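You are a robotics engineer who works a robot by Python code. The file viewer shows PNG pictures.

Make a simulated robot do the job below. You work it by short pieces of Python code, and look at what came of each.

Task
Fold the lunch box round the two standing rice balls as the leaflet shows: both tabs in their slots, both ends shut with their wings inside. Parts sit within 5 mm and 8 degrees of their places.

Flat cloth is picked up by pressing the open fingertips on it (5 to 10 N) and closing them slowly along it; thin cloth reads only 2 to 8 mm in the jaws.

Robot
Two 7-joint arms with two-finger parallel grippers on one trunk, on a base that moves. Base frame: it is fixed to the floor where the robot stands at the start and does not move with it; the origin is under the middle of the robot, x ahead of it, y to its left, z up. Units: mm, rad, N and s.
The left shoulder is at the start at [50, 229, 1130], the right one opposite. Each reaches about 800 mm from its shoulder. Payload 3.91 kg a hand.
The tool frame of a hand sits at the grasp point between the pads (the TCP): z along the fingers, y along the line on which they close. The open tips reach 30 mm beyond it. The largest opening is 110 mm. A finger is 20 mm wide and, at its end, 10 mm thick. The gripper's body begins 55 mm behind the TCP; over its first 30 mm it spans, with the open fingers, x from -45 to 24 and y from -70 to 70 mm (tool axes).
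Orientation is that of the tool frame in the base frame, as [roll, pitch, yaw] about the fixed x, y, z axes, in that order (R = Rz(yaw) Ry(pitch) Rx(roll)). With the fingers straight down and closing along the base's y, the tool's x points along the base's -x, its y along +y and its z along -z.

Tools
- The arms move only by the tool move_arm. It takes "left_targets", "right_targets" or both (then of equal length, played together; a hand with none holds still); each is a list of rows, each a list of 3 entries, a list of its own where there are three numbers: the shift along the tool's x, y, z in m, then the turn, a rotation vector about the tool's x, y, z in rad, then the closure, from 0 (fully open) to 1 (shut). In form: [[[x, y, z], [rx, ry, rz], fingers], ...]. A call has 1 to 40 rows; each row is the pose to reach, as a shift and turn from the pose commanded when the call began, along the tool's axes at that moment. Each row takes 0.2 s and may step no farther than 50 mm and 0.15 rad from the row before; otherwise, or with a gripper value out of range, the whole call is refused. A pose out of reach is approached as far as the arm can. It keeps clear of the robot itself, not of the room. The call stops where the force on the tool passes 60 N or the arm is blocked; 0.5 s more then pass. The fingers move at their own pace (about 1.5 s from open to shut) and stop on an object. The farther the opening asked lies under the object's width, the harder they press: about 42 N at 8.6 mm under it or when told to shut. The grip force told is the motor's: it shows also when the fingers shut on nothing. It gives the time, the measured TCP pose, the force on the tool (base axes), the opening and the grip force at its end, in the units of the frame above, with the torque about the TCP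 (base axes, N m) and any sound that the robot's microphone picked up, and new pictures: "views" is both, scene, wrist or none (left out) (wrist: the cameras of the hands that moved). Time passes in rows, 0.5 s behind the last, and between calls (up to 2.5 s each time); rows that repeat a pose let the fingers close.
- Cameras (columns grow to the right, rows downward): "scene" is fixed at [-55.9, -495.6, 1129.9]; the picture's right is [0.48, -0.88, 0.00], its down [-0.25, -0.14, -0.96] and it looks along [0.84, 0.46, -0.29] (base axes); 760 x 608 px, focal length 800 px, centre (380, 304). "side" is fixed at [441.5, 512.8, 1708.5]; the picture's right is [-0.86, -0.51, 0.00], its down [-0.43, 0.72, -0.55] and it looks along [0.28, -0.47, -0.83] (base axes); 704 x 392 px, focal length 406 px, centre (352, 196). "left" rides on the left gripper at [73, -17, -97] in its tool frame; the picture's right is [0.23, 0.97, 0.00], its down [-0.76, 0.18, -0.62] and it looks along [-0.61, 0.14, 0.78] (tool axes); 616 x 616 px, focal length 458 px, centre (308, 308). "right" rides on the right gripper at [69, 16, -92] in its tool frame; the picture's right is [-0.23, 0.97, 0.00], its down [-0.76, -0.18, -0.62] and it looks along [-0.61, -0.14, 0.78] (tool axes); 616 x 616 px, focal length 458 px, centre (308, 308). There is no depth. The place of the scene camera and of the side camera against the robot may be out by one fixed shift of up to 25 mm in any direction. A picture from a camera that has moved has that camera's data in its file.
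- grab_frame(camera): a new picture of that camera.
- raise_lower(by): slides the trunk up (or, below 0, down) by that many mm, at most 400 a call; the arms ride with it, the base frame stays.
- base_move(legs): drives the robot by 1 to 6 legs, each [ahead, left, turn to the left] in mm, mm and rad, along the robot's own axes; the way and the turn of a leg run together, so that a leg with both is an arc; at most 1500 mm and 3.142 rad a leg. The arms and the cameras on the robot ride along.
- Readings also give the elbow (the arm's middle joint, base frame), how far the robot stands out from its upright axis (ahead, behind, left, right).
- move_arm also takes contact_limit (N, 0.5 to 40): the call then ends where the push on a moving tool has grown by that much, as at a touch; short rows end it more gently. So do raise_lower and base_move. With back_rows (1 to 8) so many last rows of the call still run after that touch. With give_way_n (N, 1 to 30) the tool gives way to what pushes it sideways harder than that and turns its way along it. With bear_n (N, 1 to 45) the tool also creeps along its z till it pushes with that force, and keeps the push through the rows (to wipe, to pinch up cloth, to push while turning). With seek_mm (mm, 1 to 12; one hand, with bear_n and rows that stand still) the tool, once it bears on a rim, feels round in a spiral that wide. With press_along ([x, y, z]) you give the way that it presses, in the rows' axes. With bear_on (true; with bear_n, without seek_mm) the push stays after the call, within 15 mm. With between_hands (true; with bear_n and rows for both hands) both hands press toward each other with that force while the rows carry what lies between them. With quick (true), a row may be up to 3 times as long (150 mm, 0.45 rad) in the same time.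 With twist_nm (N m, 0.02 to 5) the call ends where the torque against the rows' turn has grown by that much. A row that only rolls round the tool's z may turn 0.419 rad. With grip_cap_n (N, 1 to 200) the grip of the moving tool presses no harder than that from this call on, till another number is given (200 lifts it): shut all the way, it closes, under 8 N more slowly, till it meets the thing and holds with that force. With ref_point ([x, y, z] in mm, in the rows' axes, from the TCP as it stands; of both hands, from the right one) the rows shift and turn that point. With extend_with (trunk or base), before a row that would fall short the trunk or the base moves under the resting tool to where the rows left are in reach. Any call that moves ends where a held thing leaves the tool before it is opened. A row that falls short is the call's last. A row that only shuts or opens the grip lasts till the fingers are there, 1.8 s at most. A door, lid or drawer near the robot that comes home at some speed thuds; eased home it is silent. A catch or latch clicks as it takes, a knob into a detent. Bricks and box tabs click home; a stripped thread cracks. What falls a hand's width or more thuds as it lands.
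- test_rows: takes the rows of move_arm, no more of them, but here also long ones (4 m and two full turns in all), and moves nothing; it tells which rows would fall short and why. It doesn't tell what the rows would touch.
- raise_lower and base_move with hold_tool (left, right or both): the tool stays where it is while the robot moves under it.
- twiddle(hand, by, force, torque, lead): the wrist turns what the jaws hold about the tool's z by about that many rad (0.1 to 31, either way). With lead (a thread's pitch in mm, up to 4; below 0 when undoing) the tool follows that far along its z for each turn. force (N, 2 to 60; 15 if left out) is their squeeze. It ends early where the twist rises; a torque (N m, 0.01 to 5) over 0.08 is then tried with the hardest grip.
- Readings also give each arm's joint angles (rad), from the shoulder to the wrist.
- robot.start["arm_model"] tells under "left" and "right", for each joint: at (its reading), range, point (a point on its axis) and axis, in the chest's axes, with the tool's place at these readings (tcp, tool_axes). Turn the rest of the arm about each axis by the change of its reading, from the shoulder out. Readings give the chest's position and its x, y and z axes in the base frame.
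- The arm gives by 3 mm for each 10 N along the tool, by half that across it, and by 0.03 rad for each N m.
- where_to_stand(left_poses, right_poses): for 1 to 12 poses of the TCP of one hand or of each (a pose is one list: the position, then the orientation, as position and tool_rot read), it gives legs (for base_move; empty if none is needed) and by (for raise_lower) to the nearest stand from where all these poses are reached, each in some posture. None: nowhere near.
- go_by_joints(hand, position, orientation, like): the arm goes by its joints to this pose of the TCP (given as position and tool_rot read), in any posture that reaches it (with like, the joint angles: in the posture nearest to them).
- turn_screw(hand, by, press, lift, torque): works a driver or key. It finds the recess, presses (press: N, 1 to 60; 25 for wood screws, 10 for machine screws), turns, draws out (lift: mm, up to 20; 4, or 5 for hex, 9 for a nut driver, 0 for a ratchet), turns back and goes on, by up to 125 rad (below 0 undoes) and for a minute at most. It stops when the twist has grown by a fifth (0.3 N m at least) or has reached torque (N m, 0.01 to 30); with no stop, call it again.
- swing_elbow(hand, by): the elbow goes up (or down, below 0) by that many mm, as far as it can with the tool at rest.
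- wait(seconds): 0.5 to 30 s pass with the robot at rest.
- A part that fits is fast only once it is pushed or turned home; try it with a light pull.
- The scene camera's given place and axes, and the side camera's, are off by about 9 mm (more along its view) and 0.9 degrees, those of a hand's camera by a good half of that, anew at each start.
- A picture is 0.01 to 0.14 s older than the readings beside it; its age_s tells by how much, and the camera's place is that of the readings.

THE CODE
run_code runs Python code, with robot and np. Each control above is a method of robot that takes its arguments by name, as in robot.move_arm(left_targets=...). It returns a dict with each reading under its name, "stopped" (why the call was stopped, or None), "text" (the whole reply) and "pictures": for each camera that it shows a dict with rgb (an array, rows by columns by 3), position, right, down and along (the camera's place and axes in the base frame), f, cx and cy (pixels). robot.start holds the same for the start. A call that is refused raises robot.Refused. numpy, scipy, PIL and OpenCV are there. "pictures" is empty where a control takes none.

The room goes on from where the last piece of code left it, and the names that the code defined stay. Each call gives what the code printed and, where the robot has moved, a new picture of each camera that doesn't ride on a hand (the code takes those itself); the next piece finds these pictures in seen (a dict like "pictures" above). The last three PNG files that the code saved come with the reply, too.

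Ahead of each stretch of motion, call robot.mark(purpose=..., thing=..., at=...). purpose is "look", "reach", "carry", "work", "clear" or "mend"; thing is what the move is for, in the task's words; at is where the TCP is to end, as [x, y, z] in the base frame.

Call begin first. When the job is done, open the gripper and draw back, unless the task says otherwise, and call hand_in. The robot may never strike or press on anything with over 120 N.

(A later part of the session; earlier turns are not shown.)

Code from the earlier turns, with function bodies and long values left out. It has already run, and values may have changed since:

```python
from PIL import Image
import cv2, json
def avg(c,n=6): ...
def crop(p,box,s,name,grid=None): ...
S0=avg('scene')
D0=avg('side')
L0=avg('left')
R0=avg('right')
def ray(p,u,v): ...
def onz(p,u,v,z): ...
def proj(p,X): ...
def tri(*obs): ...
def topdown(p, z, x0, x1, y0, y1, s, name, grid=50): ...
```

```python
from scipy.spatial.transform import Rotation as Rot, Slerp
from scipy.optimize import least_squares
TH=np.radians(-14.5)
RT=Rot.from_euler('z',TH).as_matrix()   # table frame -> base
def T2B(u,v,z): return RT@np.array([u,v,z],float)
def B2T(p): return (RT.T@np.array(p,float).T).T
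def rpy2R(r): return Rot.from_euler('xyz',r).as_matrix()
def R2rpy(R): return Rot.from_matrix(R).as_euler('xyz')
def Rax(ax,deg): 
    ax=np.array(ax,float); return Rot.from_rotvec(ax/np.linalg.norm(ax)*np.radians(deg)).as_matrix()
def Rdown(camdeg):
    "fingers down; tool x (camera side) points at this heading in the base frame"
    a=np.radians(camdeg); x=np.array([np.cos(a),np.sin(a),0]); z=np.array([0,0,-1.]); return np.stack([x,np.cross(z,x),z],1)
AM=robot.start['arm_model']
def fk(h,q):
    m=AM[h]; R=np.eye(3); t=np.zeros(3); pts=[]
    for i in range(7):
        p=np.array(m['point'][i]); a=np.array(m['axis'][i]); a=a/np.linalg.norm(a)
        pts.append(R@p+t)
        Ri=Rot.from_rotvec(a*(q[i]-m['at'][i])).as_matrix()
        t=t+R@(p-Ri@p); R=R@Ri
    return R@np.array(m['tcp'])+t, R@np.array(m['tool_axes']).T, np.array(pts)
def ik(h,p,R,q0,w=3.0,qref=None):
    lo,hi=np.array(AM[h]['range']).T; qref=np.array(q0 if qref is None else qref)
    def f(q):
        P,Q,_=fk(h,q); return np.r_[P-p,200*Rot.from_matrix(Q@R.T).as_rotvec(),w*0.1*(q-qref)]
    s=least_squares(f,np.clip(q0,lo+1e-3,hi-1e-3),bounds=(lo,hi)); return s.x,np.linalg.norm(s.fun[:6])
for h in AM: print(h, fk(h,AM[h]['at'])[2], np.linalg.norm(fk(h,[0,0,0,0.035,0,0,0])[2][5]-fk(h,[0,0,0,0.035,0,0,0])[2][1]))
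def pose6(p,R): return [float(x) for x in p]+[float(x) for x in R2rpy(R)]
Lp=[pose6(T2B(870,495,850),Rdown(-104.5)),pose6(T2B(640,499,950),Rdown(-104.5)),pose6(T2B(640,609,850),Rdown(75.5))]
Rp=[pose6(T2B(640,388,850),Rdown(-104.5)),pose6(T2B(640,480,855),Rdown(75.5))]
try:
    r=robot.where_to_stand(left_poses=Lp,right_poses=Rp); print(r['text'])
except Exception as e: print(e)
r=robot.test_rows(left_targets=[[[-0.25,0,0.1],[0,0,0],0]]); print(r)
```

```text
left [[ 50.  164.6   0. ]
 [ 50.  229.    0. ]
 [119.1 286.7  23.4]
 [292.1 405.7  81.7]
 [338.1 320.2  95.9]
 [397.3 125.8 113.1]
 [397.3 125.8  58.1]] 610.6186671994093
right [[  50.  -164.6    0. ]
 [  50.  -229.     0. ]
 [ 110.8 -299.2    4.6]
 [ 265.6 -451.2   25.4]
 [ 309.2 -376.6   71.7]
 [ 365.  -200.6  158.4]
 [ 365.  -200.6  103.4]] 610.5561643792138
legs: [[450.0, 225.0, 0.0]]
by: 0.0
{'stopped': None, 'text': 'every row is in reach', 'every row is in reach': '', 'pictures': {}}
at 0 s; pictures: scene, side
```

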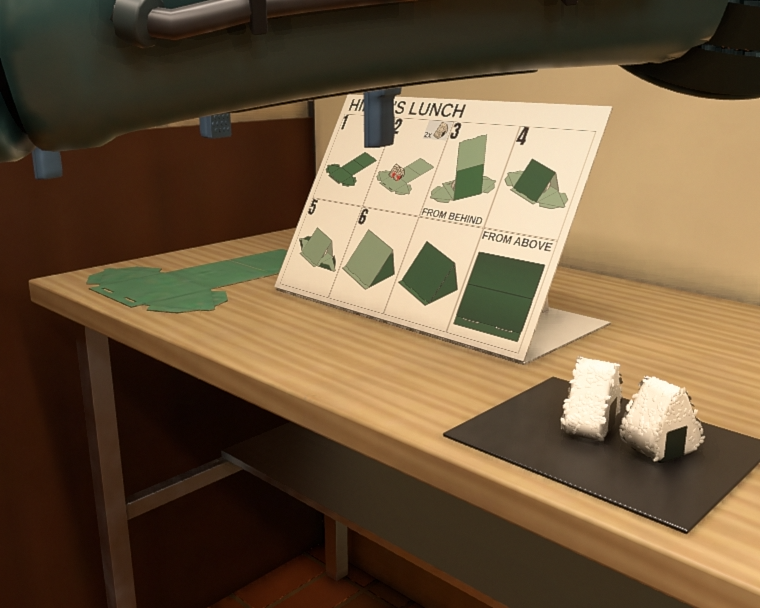

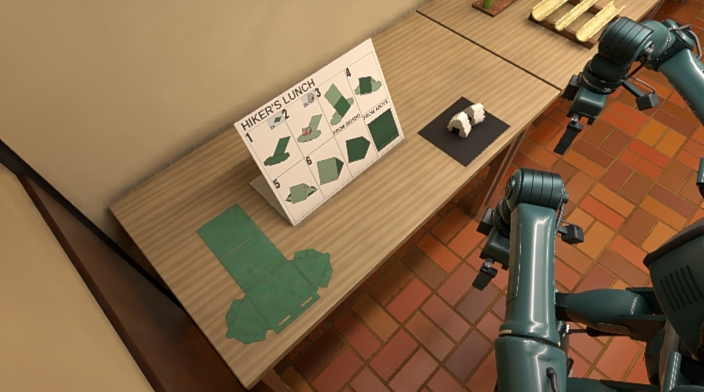

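```python
for dx in (0.2,0.22,0.24,0.25,0.26,0.27):
    r=robot.test_rows(left_targets=[[[-dx,0.1,0.2],[0,0,0],0]]); 
    w=np.array([397+dx*1000,226,853+190])-np.array([50,229,1130])
    print(dx,round(np.linalg.norm(w)),r['text'])
# rice balls: apex lines
for nm,obs in {'b1 apex left':[(S0,579,359),(R0,243,371)],'b1 apex right':[(S0,615,365),(R0,211,374)],
               'b2 apex left':[(S0,648,378),(R0,180,368)],'b2 apex right':[(S0,682,390),(R0,149,361)]}.items():
    X,e=tri(*obs); print(nm,X,e,B2T(X))
crop(S0,(550,345,720,470),8,'a.png',10)
crop(R0,(135,295,265,390),10,'b.png',10)
```

```text
0.2 554 every row is in reach
0.22 574 every row is in reach
0.24 593 every row is in reach
0.25 603 every row is in reach
0.26 613 left hand would fall short: row 1 (row 1: joint 7 at its end (1 is at the shoulder); short by 4.0 mm and 0.0 rad; the last pose is in reach with the trunk moved by -50.0 mm; with extend_with the robot looks for a place from which the rows are in reach)
0.27 623 left hand would fall short: row 1 (row 1: joint 7 at its end (1 is at the shoulder); short by 14.0 mm and 0.0 rad; no clear posture reaches the last pose from here; it does with the base 100.0 mm ahead and 0.0 to the left; it does with the tool turned by [0.367, -0.367, 0.0] rad about the base axes; with extend_with the robot looks for a place from which the rows are in reach)
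b1 apex left [ 616.4 -328.4  870.2] [7.6, 7.6] [ 678.99 -163.61  870.2 ]
b1 apex right [ 612.1 -361.   871.6] [7.8, 7.8] [ 682.99 -196.24  871.6 ]
b2 apex left [ 600.1 -390.9  868.8] [8.6, 8.6] [ 678.86 -228.2   868.8 ]
b2 apex right [ 585.8 -419.5  867.9] [9.9, 9.9] [ 672.18 -259.47  867.9 ]
at 0 s; pictures: scene, side, a.png, b.png
```

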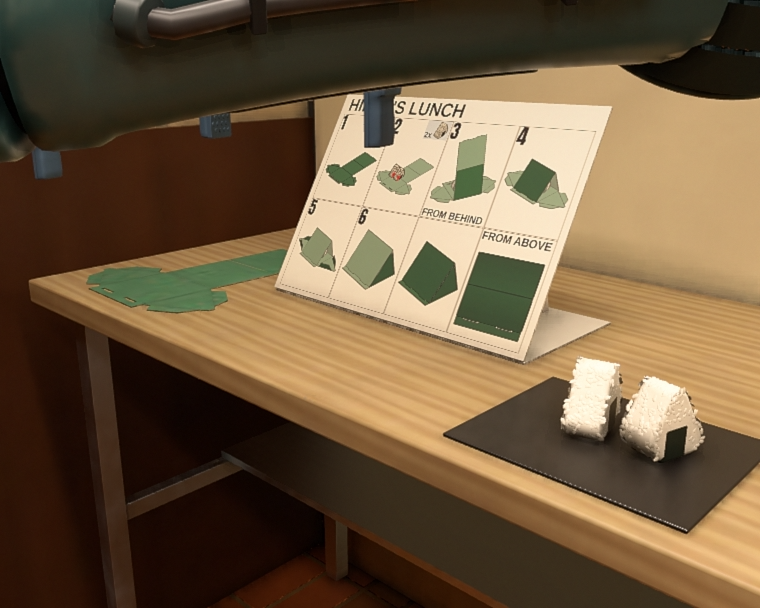

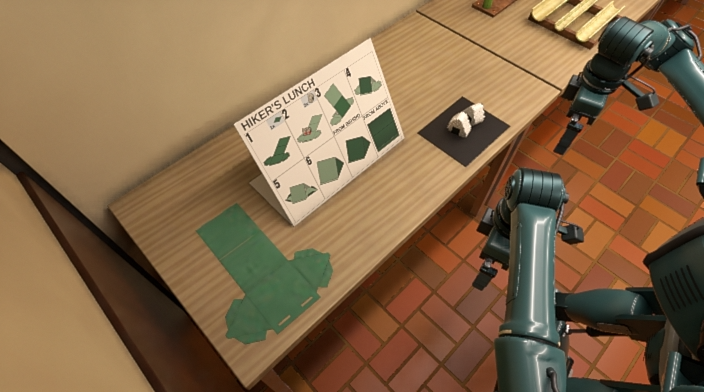

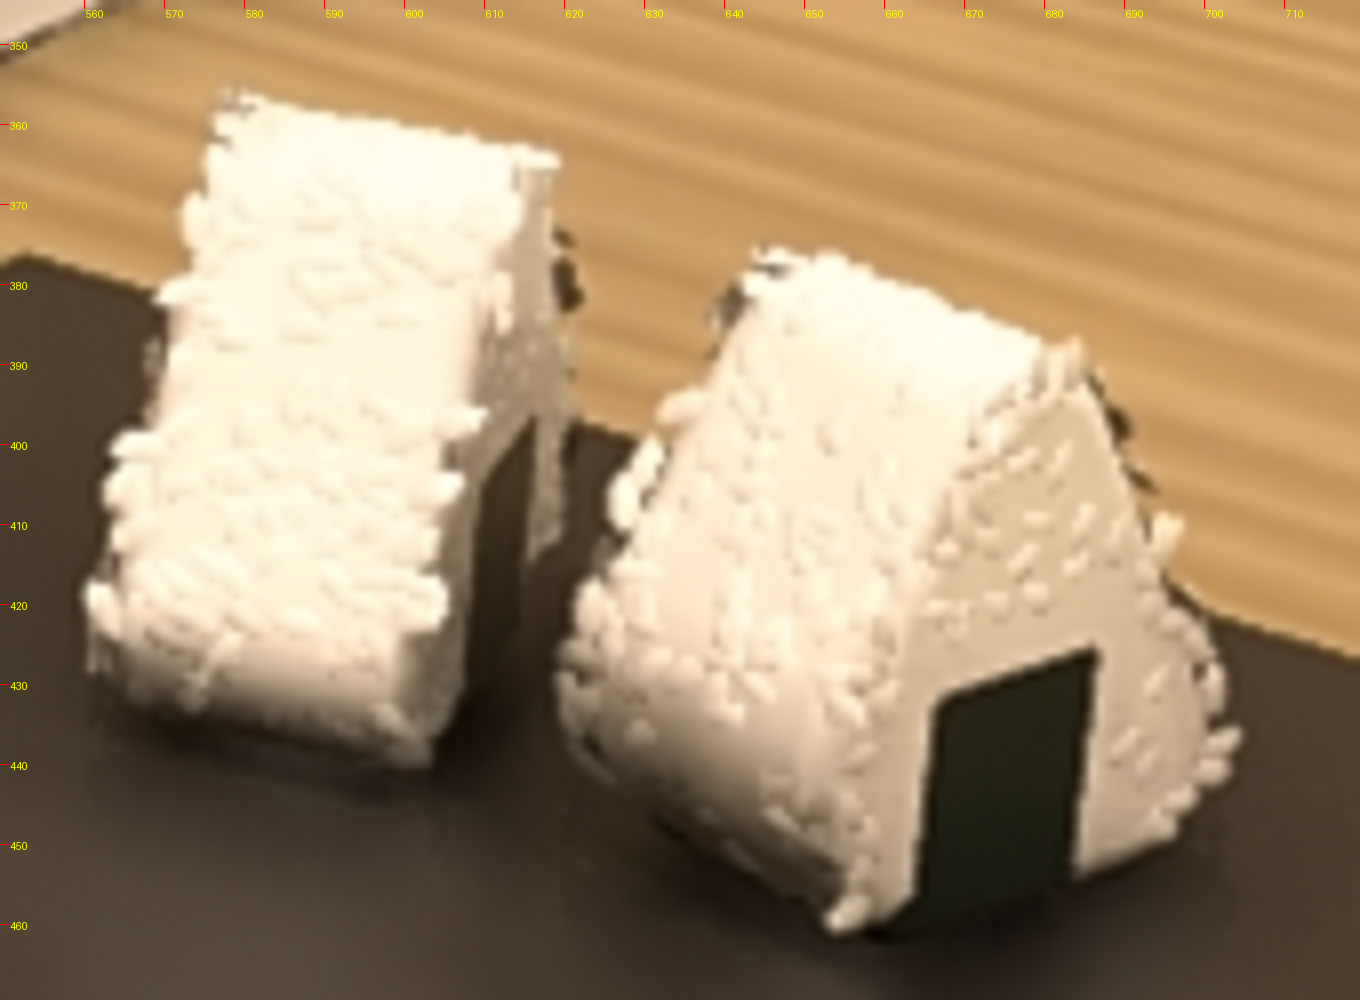

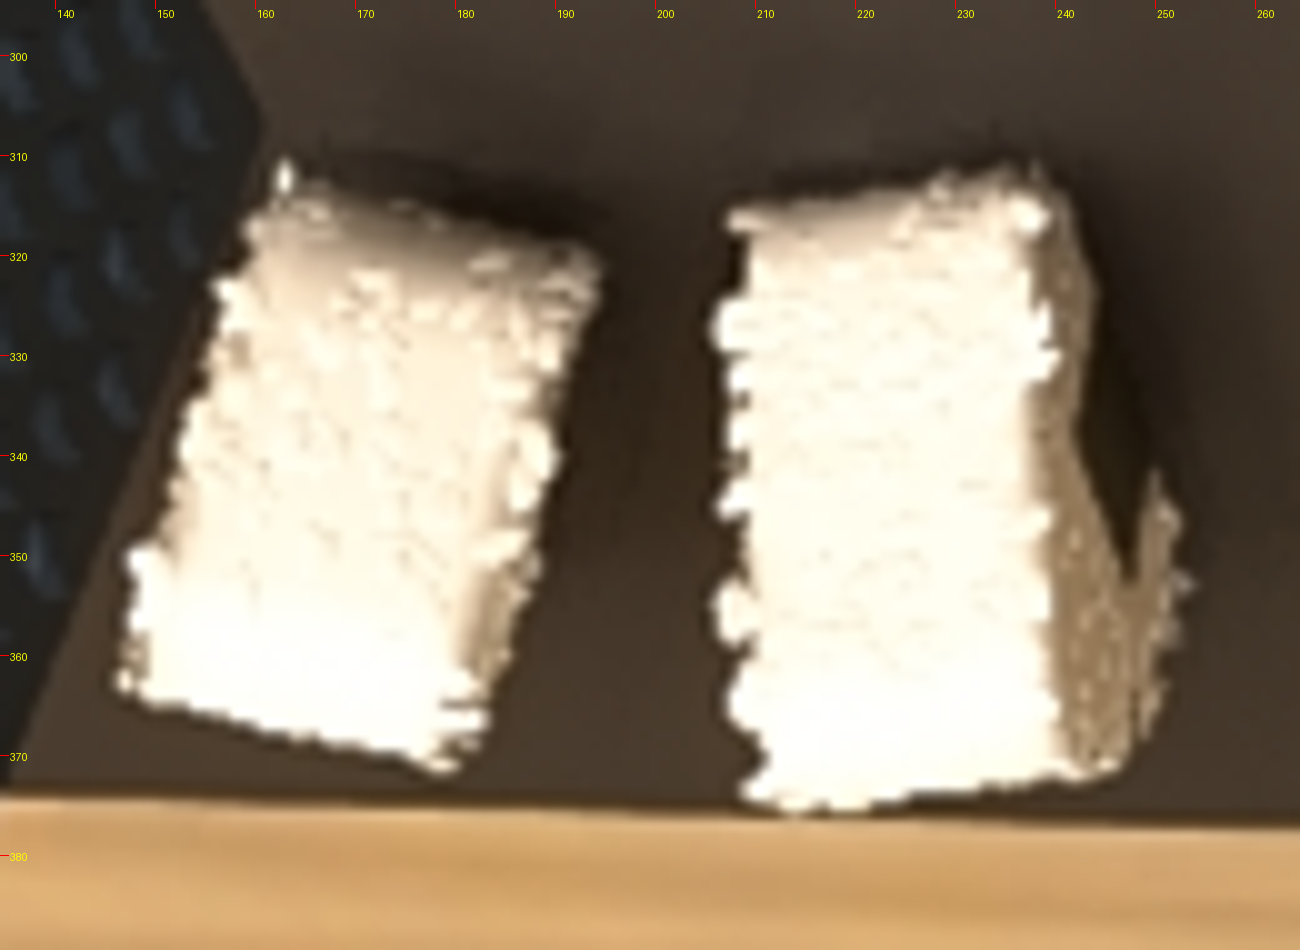

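```python
for u in (850,900,950,1000,1050,1100,1200):
    try:
        r=robot.where_to_stand(left_poses=[pose6(T2B(u,450,850),Rdown(-104.5))]); 
        l=r.get('legs'); print(u,r['text'].replace('\n',' '), B2T([l[-1][0],l[-1][1],0]) if l else None)
    except Exception as e: print(u,e)
crop(D0,(480,120,704,392),4,'a.png',20)
c=np.array([[0,0,z] for z in (0,300,600,820,1000,1130,1300)]); print(proj(D0,c))
print(proj(D0,[[150,0,820],[200,0,820],[250,0,820],[300,0,200],[350,0,200],[50,229,1130],[291,406,1213]]))
```

```text
850 legs: [[375.0, 0.0, 0.0], [0.0, 0.0, -0.262]] by: 0.0 [0. 0. 0.]
900 legs: [[450.0, 75.0, 0.0], [0.0, 0.0, -0.262]] by: 0.0 [0. 0. 0.]
950 legs: [[450.0, 75.0, 0.0], [0.0, 0.0, -0.262]] by: 0.0 [0. 0. 0.]
1000 legs: [[375.0, 75.0, 0.0], [0.0, 0.0, -1.047]] by: 0.0 [0. 0. 0.]
1050 legs: [[375.0, 75.0, 0.0], [0.0, 0.0, -1.047]] by: -100.0 [0. 0. 0.]
1100 legs: [[375.0, 75.0, 0.0], [0.0, 0.0, -1.047]] by: -100.0 [0. 0. 0.]
1200 legs: None by: None None
[[520.5  395.76]
 [553.11 382.67]
 [601.37 363.3 ]
 [654.62 341.92]
 [718.68 316.21]
 [784.86 289.64]
 [918.59 235.95]]
[[582.5  306.32]
 [559.94 295.18]
 [538.06 284.37]
 [458.48 340.98]
 [445.65 333.74]
 [737.28 421.44]
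 [528.9  446.29]]
at 0 s; pictures: scene, side, a.png
```

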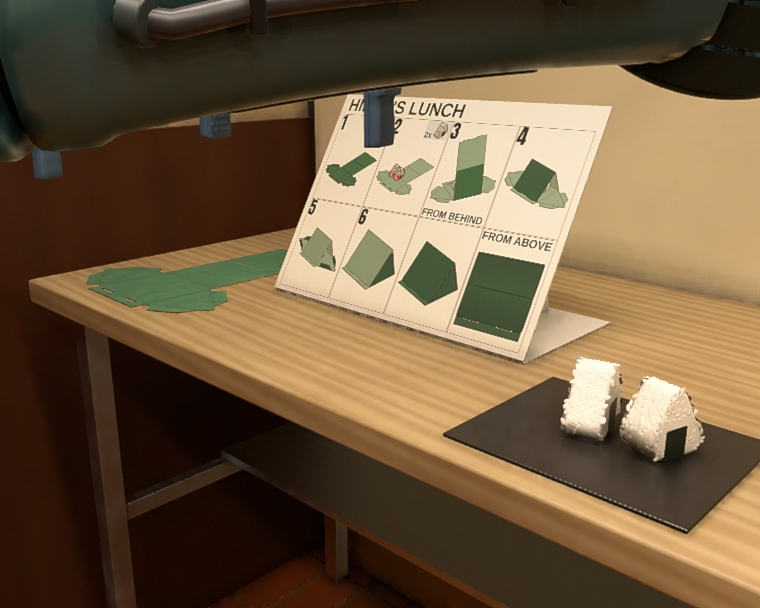

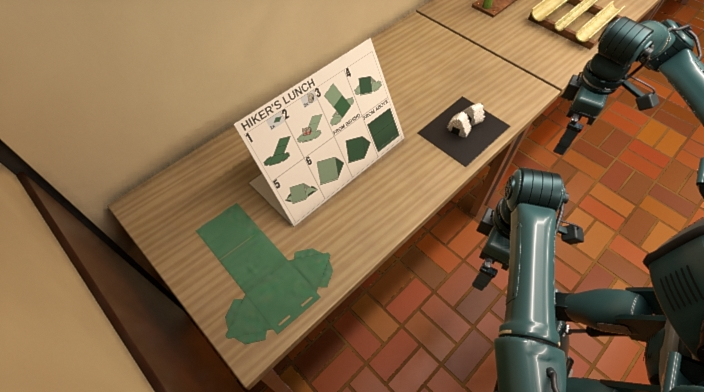

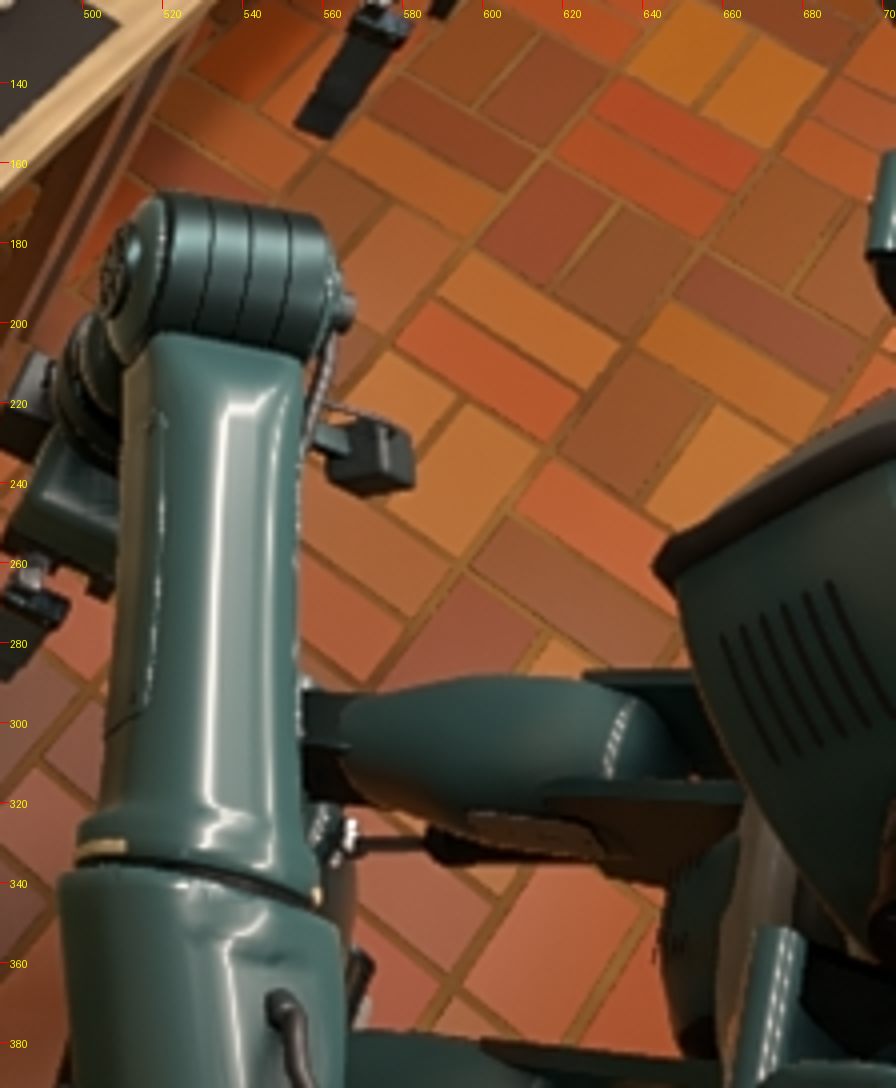

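```python
def show(r):
    print(r['text'])
robot.mark(purpose='reach',thing='rice balls and lunch box',at=[700,-110,1099])
r=robot.base_move(legs=[[341,116,-0.05]]); show(r); last=r
R1=avg('right',4); L1=avg('left',4)
Image.fromarray(R1['rgb']).save('a.png'); Image.fromarray(L1['rgb']).save('b.png')
for p in (R1,L1,r['pictures']['scene']): print({k:v for k,v in p.items() if k!='rgb'})
```

```text
time_s: 2.6
left_position: [747.6, 212.7, 1052.3]
left_tool_rot: [-3.141, -0.001, 3.092]
left_ft_force: [1.7, 0.3, 0.0]
left_torque: [0.0, 0.03, 0.0]
left_width: 109.9
left_grip_force: 0.0
left_joint angles: [1.897, 0.67, -1.585, 1.934, -1.264, 1.656, -1.866]
left_elbow: [657.1, 498.3, 1212.1]
right_position: [698.5, -111.2, 1097.6]
right_tool_rot: [3.142, 0.0, 3.088]
right_ft_force: [0.4, 0.7, 0.9]
right_torque: [-0.02, -0.01, -0.02]
right_width: 110.1
right_grip_force: 0.0
right_joint angles: [1.646, 0.855, -1.101, 2.039, -1.267, 2.011, -1.878]
right_elbow: [584.1, -354.1, 1154.8]
trunk travel left (down, up): [-350.0, 153.0]
robot x, y, heading: [349.8, 109.9, -0.05]
stands out: [443.0, 295.0, 464.0, 520.0]
chest position: [344.7, 107.4, 1131.3]
chest axes: [[0.9986, -0.0523, -0.0003], [0.0523, 0.9986, -0.0002], [0.0003, 0.0001, 1.0]]
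{'position': array([ 629.4,  -90.8, 1190.7]), 'right': array([0.28, 0.96, 0.  ]), 'down': array([ 0.75, -0.22,  0.62]), 'along': array([ 0.6 , -0.17, -0.78]), 'f': 458.1, 'cx': 308.0, 'cy': 308.0, 'age_s': 0.043}
{'position': array([ 673.4,  199.8, 1149.9]), 'right': array([-0.18,  0.98,  0.  ]), 'down': array([0.77, 0.14, 0.62]), 'along': array([ 0.61,  0.11, -0.78]), 'f': 458.1, 'cx': 308.0, 'cy': 308.0, 'age_s': 0.025}
{'position': array([ -55.9, -495.6, 1129.9]), 'right': array([ 0.48, -0.88,  0.  ]), 'down': array([-0.25, -0.14, -0.96]), 'along': array([ 0.84,  0.46, -0.29]), 'f': 799.9, 'cx': 380.0, 'cy': 304.0, 'age_s': 0.034}
at 3 s; pictures: scene, side, a.png, b.png
```

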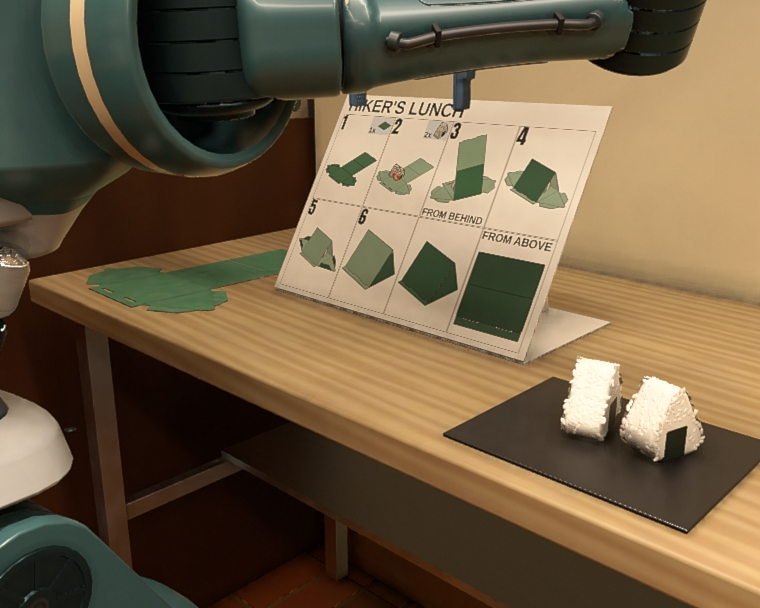

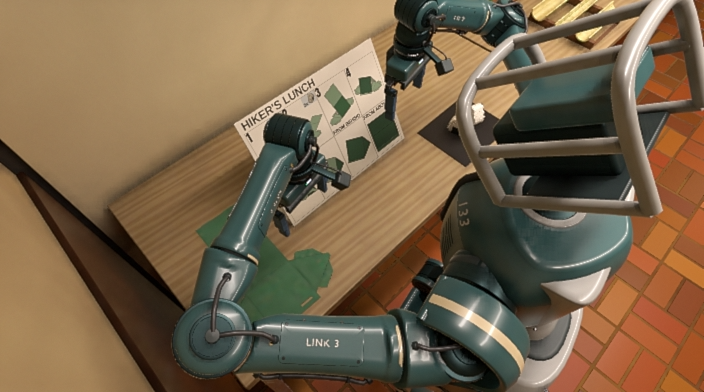

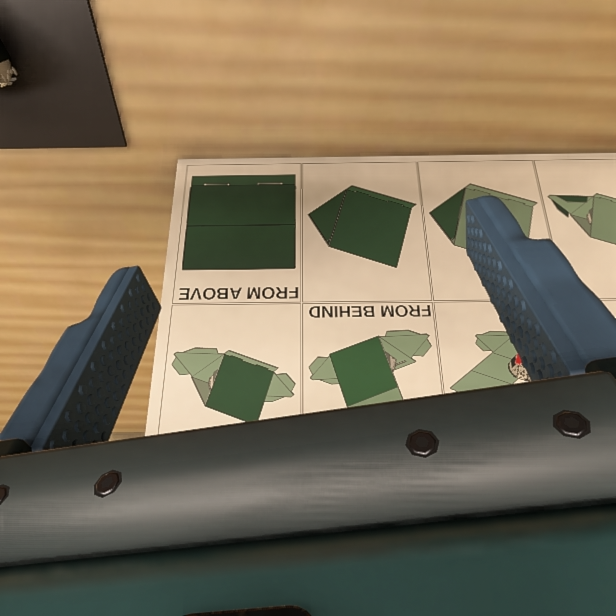

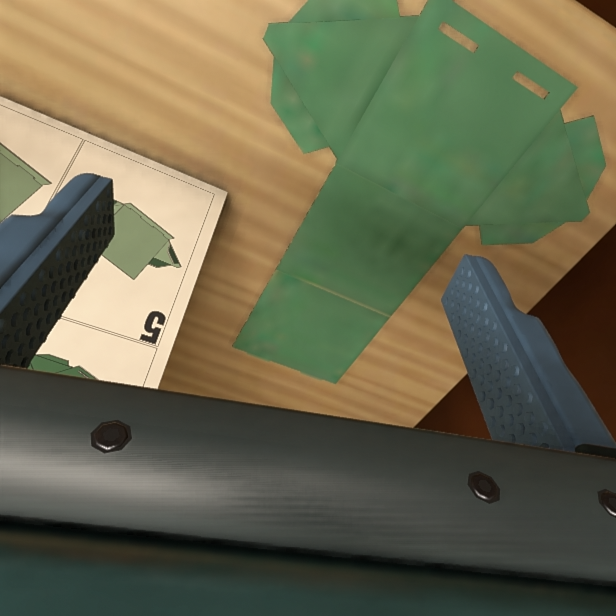

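```python
crop(L1,(225,0,616,395),3.2,'a.png',20)
im=Image.fromarray(R1['rgb']).crop((150,150,616,440)).rotate(180).resize((1398,870),Image.BICUBIC); im.save('b.png')
im=Image.fromarray(L1['rgb']).crop((90,180,210,300)).rotate(180).resize((960,960),Image.BICUBIC); im.save('c.png')
print(tri((L0,467,417.5),(L1,577,87)), tri((L0,286,395),(L1,263,38)))
print(tri((R0,307,378),(R1,127,146)), tri((R0,340,385),(R1,178,159)))
```

```text
(array([718.8, 401.6, 796.6]), [1.1, 1.1]) (array([728.2, 178.3, 796.1]), [0.8, 0.8])
(array([ 717.8, -281.1,  789.1]), [0.3, 0.3]) (array([ 740.6, -243. ,  789. ]), [0.2, 0.2])
at 3 s; pictures: a.png, b.png, c.png
```

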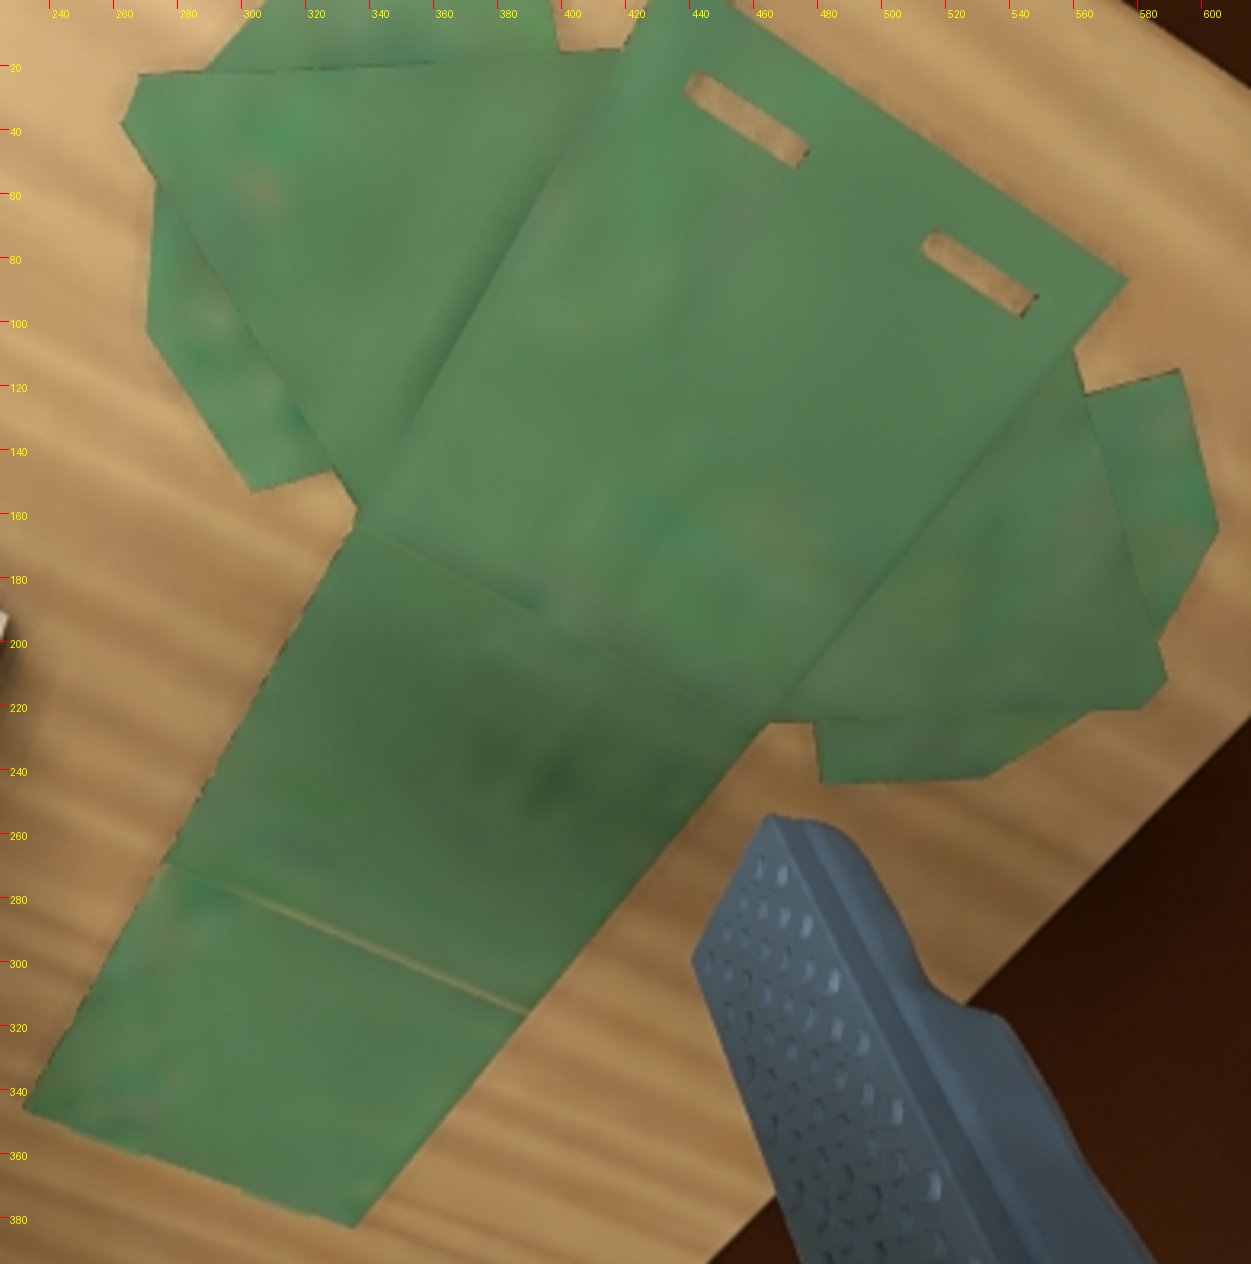

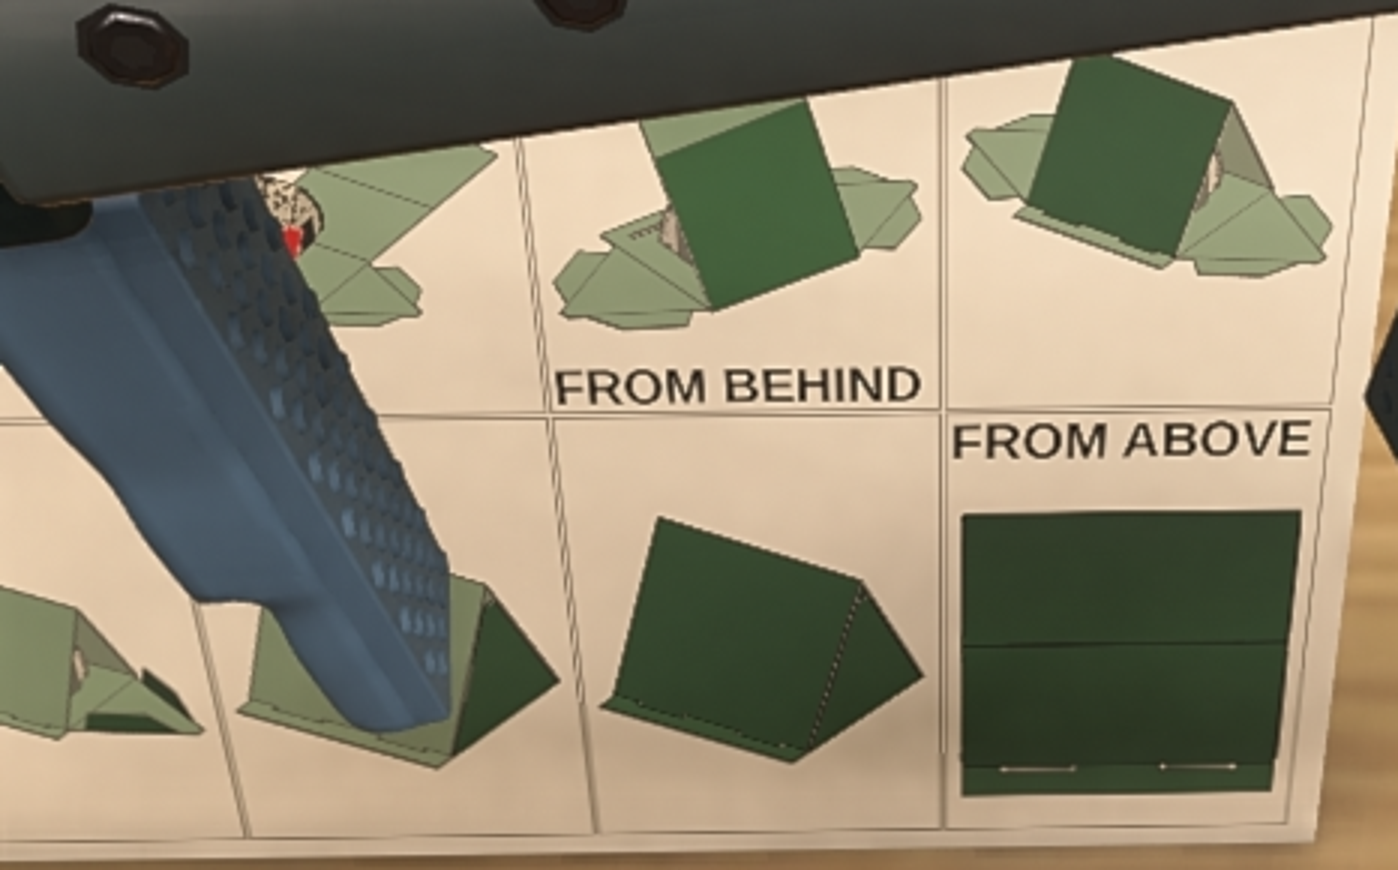

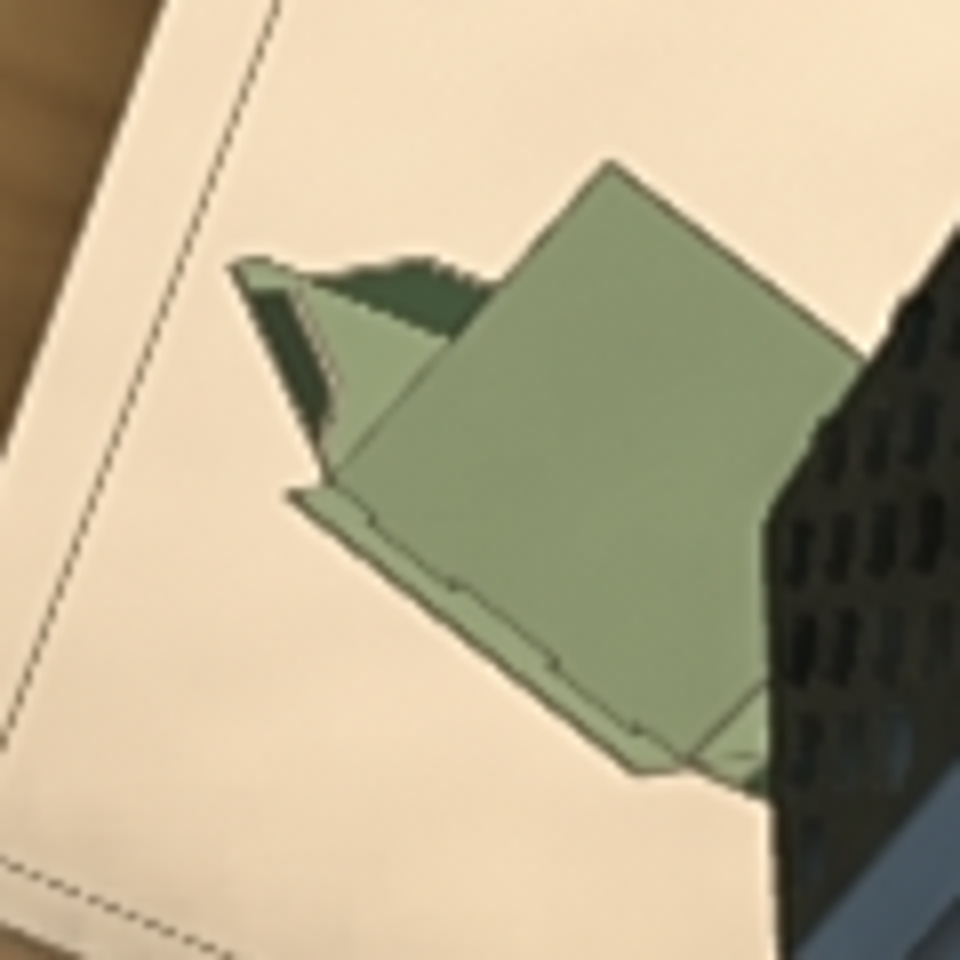

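```python
from scipy.interpolate import PchipInterpolator
def pose(h,r=None):
    r=r or last; return np.array(r[h+'_position'],float), rpy2R(r[h+'_tool_rot'])
def clos(w): return float(np.clip(1-w/110.,0,1))
GR={'left':0.0,'right':0.0}
def densify(h,wps):
    p0,R0_=pose(h); Ps=[p0]; Rs=[R0_]; Gs=[GR[h]]
    for w in wps:
        Ps.append(np.array(w[0],float)); Rs.append(w[1]); Gs.append(w[2] if len(w)>2 and w[2] is not None else Gs[-1])
    return np.array(Ps),Rs,np.array(Gs)
def seglen(Ps,Rs,step,rstep):
    return np.array([max(np.linalg.norm(Ps[i+1]-Ps[i])/step, Rot.from_matrix(Rs[i].T@Rs[i+1]).magnitude()/rstep,1e-3) for i in range(len(Rs)-1)])
def ease(n,e=0.2):
    t=(np.arange(n)+0.5)/n; v=np.minimum(1,np.minimum(t,1-t)/max(e,1e-6)); v=0.25+0.75*v; return np.cumsum(v)/v.sum()
def sample(h,wps,step=40,rstep=0.135,n=None,smooth=True,e=0.15):
    Ps,Rs,Gs=densify(h,wps); L=seglen(Ps,Rs,step,rstep); s=np.r_[0,np.cumsum(L)]
    if n is None: n=max(1,int(np.ceil(s[-1]/(1-0.75*e))))
    t=np.clip(ease(n,e)*s[-1],0,s[-1])
    P=PchipInterpolator(s,Ps)(t) if smooth and len(s)>2 else np.stack([np.interp(t,s,Ps[:,k]) for k in range(3)],1)
    Q=Slerp(s,Rot.from_matrix(np.array(Rs)))(t).as_matrix(); G=np.interp(t,s,Gs)
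    return [(P[i],Q[i],G[i]) for i in range(n)]
def torows(h,S):
    p0,R0_=pose(h); rows=[]; prev=np.zeros(3)
    for p,R,g in S:
        rv=Rot.from_matrix(R0_.T@R).as_rotvec(); a=np.linalg.norm(rv)
        if a>1e-6:
            alt=rv*(1-2*np.pi/a)
            if np.linalg.norm(alt-prev)<np.linalg.norm(rv-prev): rv=alt
        prev=rv; rows.append([(R0_.T@(p-p0)/1000).tolist(),rv.tolist(),float(np.clip(g,0,1))])
    return rows
def plan(left=None,right=None,hold=0,**k):
    W={h:w for h,w in(('left',left),('right',right)) if w}
    n=k.pop('n',None) or max(len(sample(h,w,**k)) for h,w in W.items())
    S={h:sample(h,w,n=n,**k) for h,w in W.items()}
    return {h:s+[s[-1]]*hold for h,s in S.items()}
def chest(r=None):
    r=r or last; return np.array(r['chest position']),np.array(r['chest axes']).T
def predict(h,S,r=None):
    "min-norm guess of the arm along the path: max elbow v, end joints, worst miss"
    r=r or last; c,C=chest(r); q=np.array(r[h+'_joint angles']); out=[]
    for p,R,g in S:
        q,e=ik(h,C.T@(p-c),C.T@R,q); out.append((B2T(c+C@fk(h,q)[2][3]),e,q))
    return out
def check(S):
    t=robot.test_rows(**{h+'_targets':torows(h,s) for h,s in S.items()}); print('test:',t['text'],'rows',[len(s) for s in S.values()])
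    for h,s in S.items():
        o=predict(h,s); print(h,'elbow max v',round(max(x[0][1] for x in o)),'end elbow',o[-1][0],'miss',round(max(x[1] for x in o),1),'q',o[-1][2])
def brief(r,hands=('left','right')):
    print('t',r['time_s'],'stopped',r['stopped'],'| sound:',[l for l in r['text'].split('\n') if 'sound' in l or 'click' in l or 'heard' in l])
    for h in hands:
        print(h,'T',B2T(r[h+'_position']),'rpy',r[h+'_tool_rot'],'F_T',B2T(r[h+'_ft_force']),'tq',r[h+'_torque'],'w',r[h+'_width'],'g',r[h+'_grip_force'],'elbowT',B2T(r[h+'_elbow']).round(),'q',r[h+'_joint angles'])
def run(S,**k):
    global last
    r=robot.move_arm(**{h+'_targets':torows(h,s) for h,s in S.items()},**k); last=r
    for h,s in S.items(): GR[h]=float(s[-1][2])
    brief(r,S.keys()); return r
VIEWS=[]
def snap(c,name=None,n=4):
    p=avg(c,n); p['cam']=c
    if c in('left','right'): p['tcp'],p['R']=pose(c); p['w']=last[c+'_width']
    VIEWS.append(p)
    if name: Image.fromarray(p['rgb']).save(name)
    return p
for p,c,r in((L0,'left',robot.start),(R0,'right',robot.start),(L1,'left',last),(R1,'right',last)):
    p['cam']=c; p['tcp'],p['R']=pose(c,r)
S0['cam']='scene'; D0['cam']='side'
X2,e=tri((S0,398,174),(R1,520,368)); print(X2,e,B2T(X2), tri((R1,520,368),(D0,307,131)))
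def RdT(deg): return Rdown(deg-14.5)
EU=T2B(1,0,0); EV=T2B(0,1,0)
Rlook=Rax(EV,-18)@RdT(180)
plook=T2B(748,178,1072)
cam=plook+Rlook@np.array([69,16,-92]); 
pc={'position':cam,'right':Rlook@np.array([-.23,.97,0]),'down':Rlook@np.array([-.76,-.18,-.62]),'along':Rlook@np.array([-.61,-.14,.78]),'f':458,'cx':308,'cy':308}
print('panel2 px',proj(pc,X2),np.linalg.norm(X2-cam),'tip',B2T(plook+Rlook[:,2]*30))
Sl=sample('left',[(T2B(722,440,1045),RdT(281)),(T2B(775,485,1020),RdT(365)),(T2B(825,515,975),RdT(450))])
Sr=sample('right',[(plook,Rlook)],n=12); Sr=Sr+[Sr[-1]]*(len(Sl)-len(Sr))
Sr=Sr[:1]*0+Sr
S={'left':Sl,'right':Sr}; check(S)
```

```text
[864.7 -22.8 991.3] [1.5, 1.5] [842.87 194.43 991.3 ] (array([883.9, -14.2, 970.8]), [2.6, 2.6])
panel2 px [368.66 267.65] 239.2960865631816 tip [ 757.27  178.   1043.47]
test: every row is in reach rows [38, 38]
left elbow max v 649 end elbow [ 544.36  612.05 1212.08] miss 0.0 q [ 1.9   0.51 -2.05  1.21 -1.19  1.39  1.97]
right elbow max v -109 end elbow [ 698.76 -108.64 1162.72] miss 0.0 q [ 1.66  0.54 -1.27  1.96 -1.68  1.88 -1.57]
at 3 s; pictures: scene, side
```

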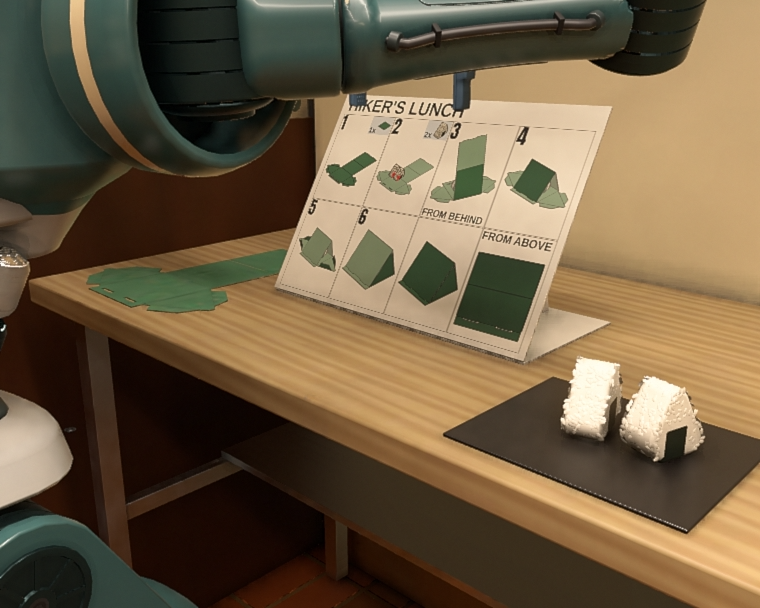

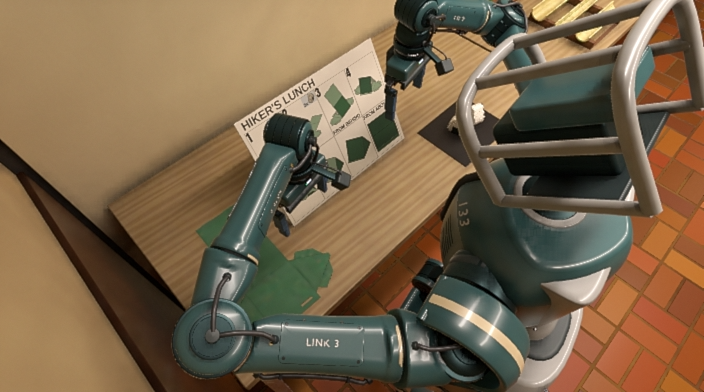

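```python
robot.mark(purpose='look',thing='leaflet',at=plook.tolist())
S=plan(left=[(T2B(735,455,1040),RdT(290))],right=[(plook,Rlook)])
r=run(S)
R2=snap('right','a.png',6); L2=snap('left','b.png')
im=Image.fromarray(R2['rgb']).crop((290,190,450,350)).rotate(180).resize((1280,1280),Image.BICUBIC); im.save('c.png')
```

```text
t 6.1 stopped None | sound: []
left T [ 735.66  455.19 1040.9 ] rpy [-3.141, 0.0, -1.474] F_T [ 0.51 -0.38 -0.2 ] tq [0.03, 0.01, 0.0] w 109.9 g 0.1 elbowT [ 506.  649. 1217.] q [1.934, 0.684, -1.747, 1.674, -1.29, 1.6, -0.454]
right T [ 748.18  179.14 1071.5 ] rpy [-3.138, 0.314, 2.892] F_T [0.07 0.53 0.2 ] tq [-0.01, 0.01, -0.02] w 110.1 g 0.0 elbowT [ 686. -117. 1210.] q [1.866, 0.569, -1.491, 1.958, -1.564, 1.703, -1.566]
at 6 s; pictures: scene, side, a.png, b.png, c.png
```

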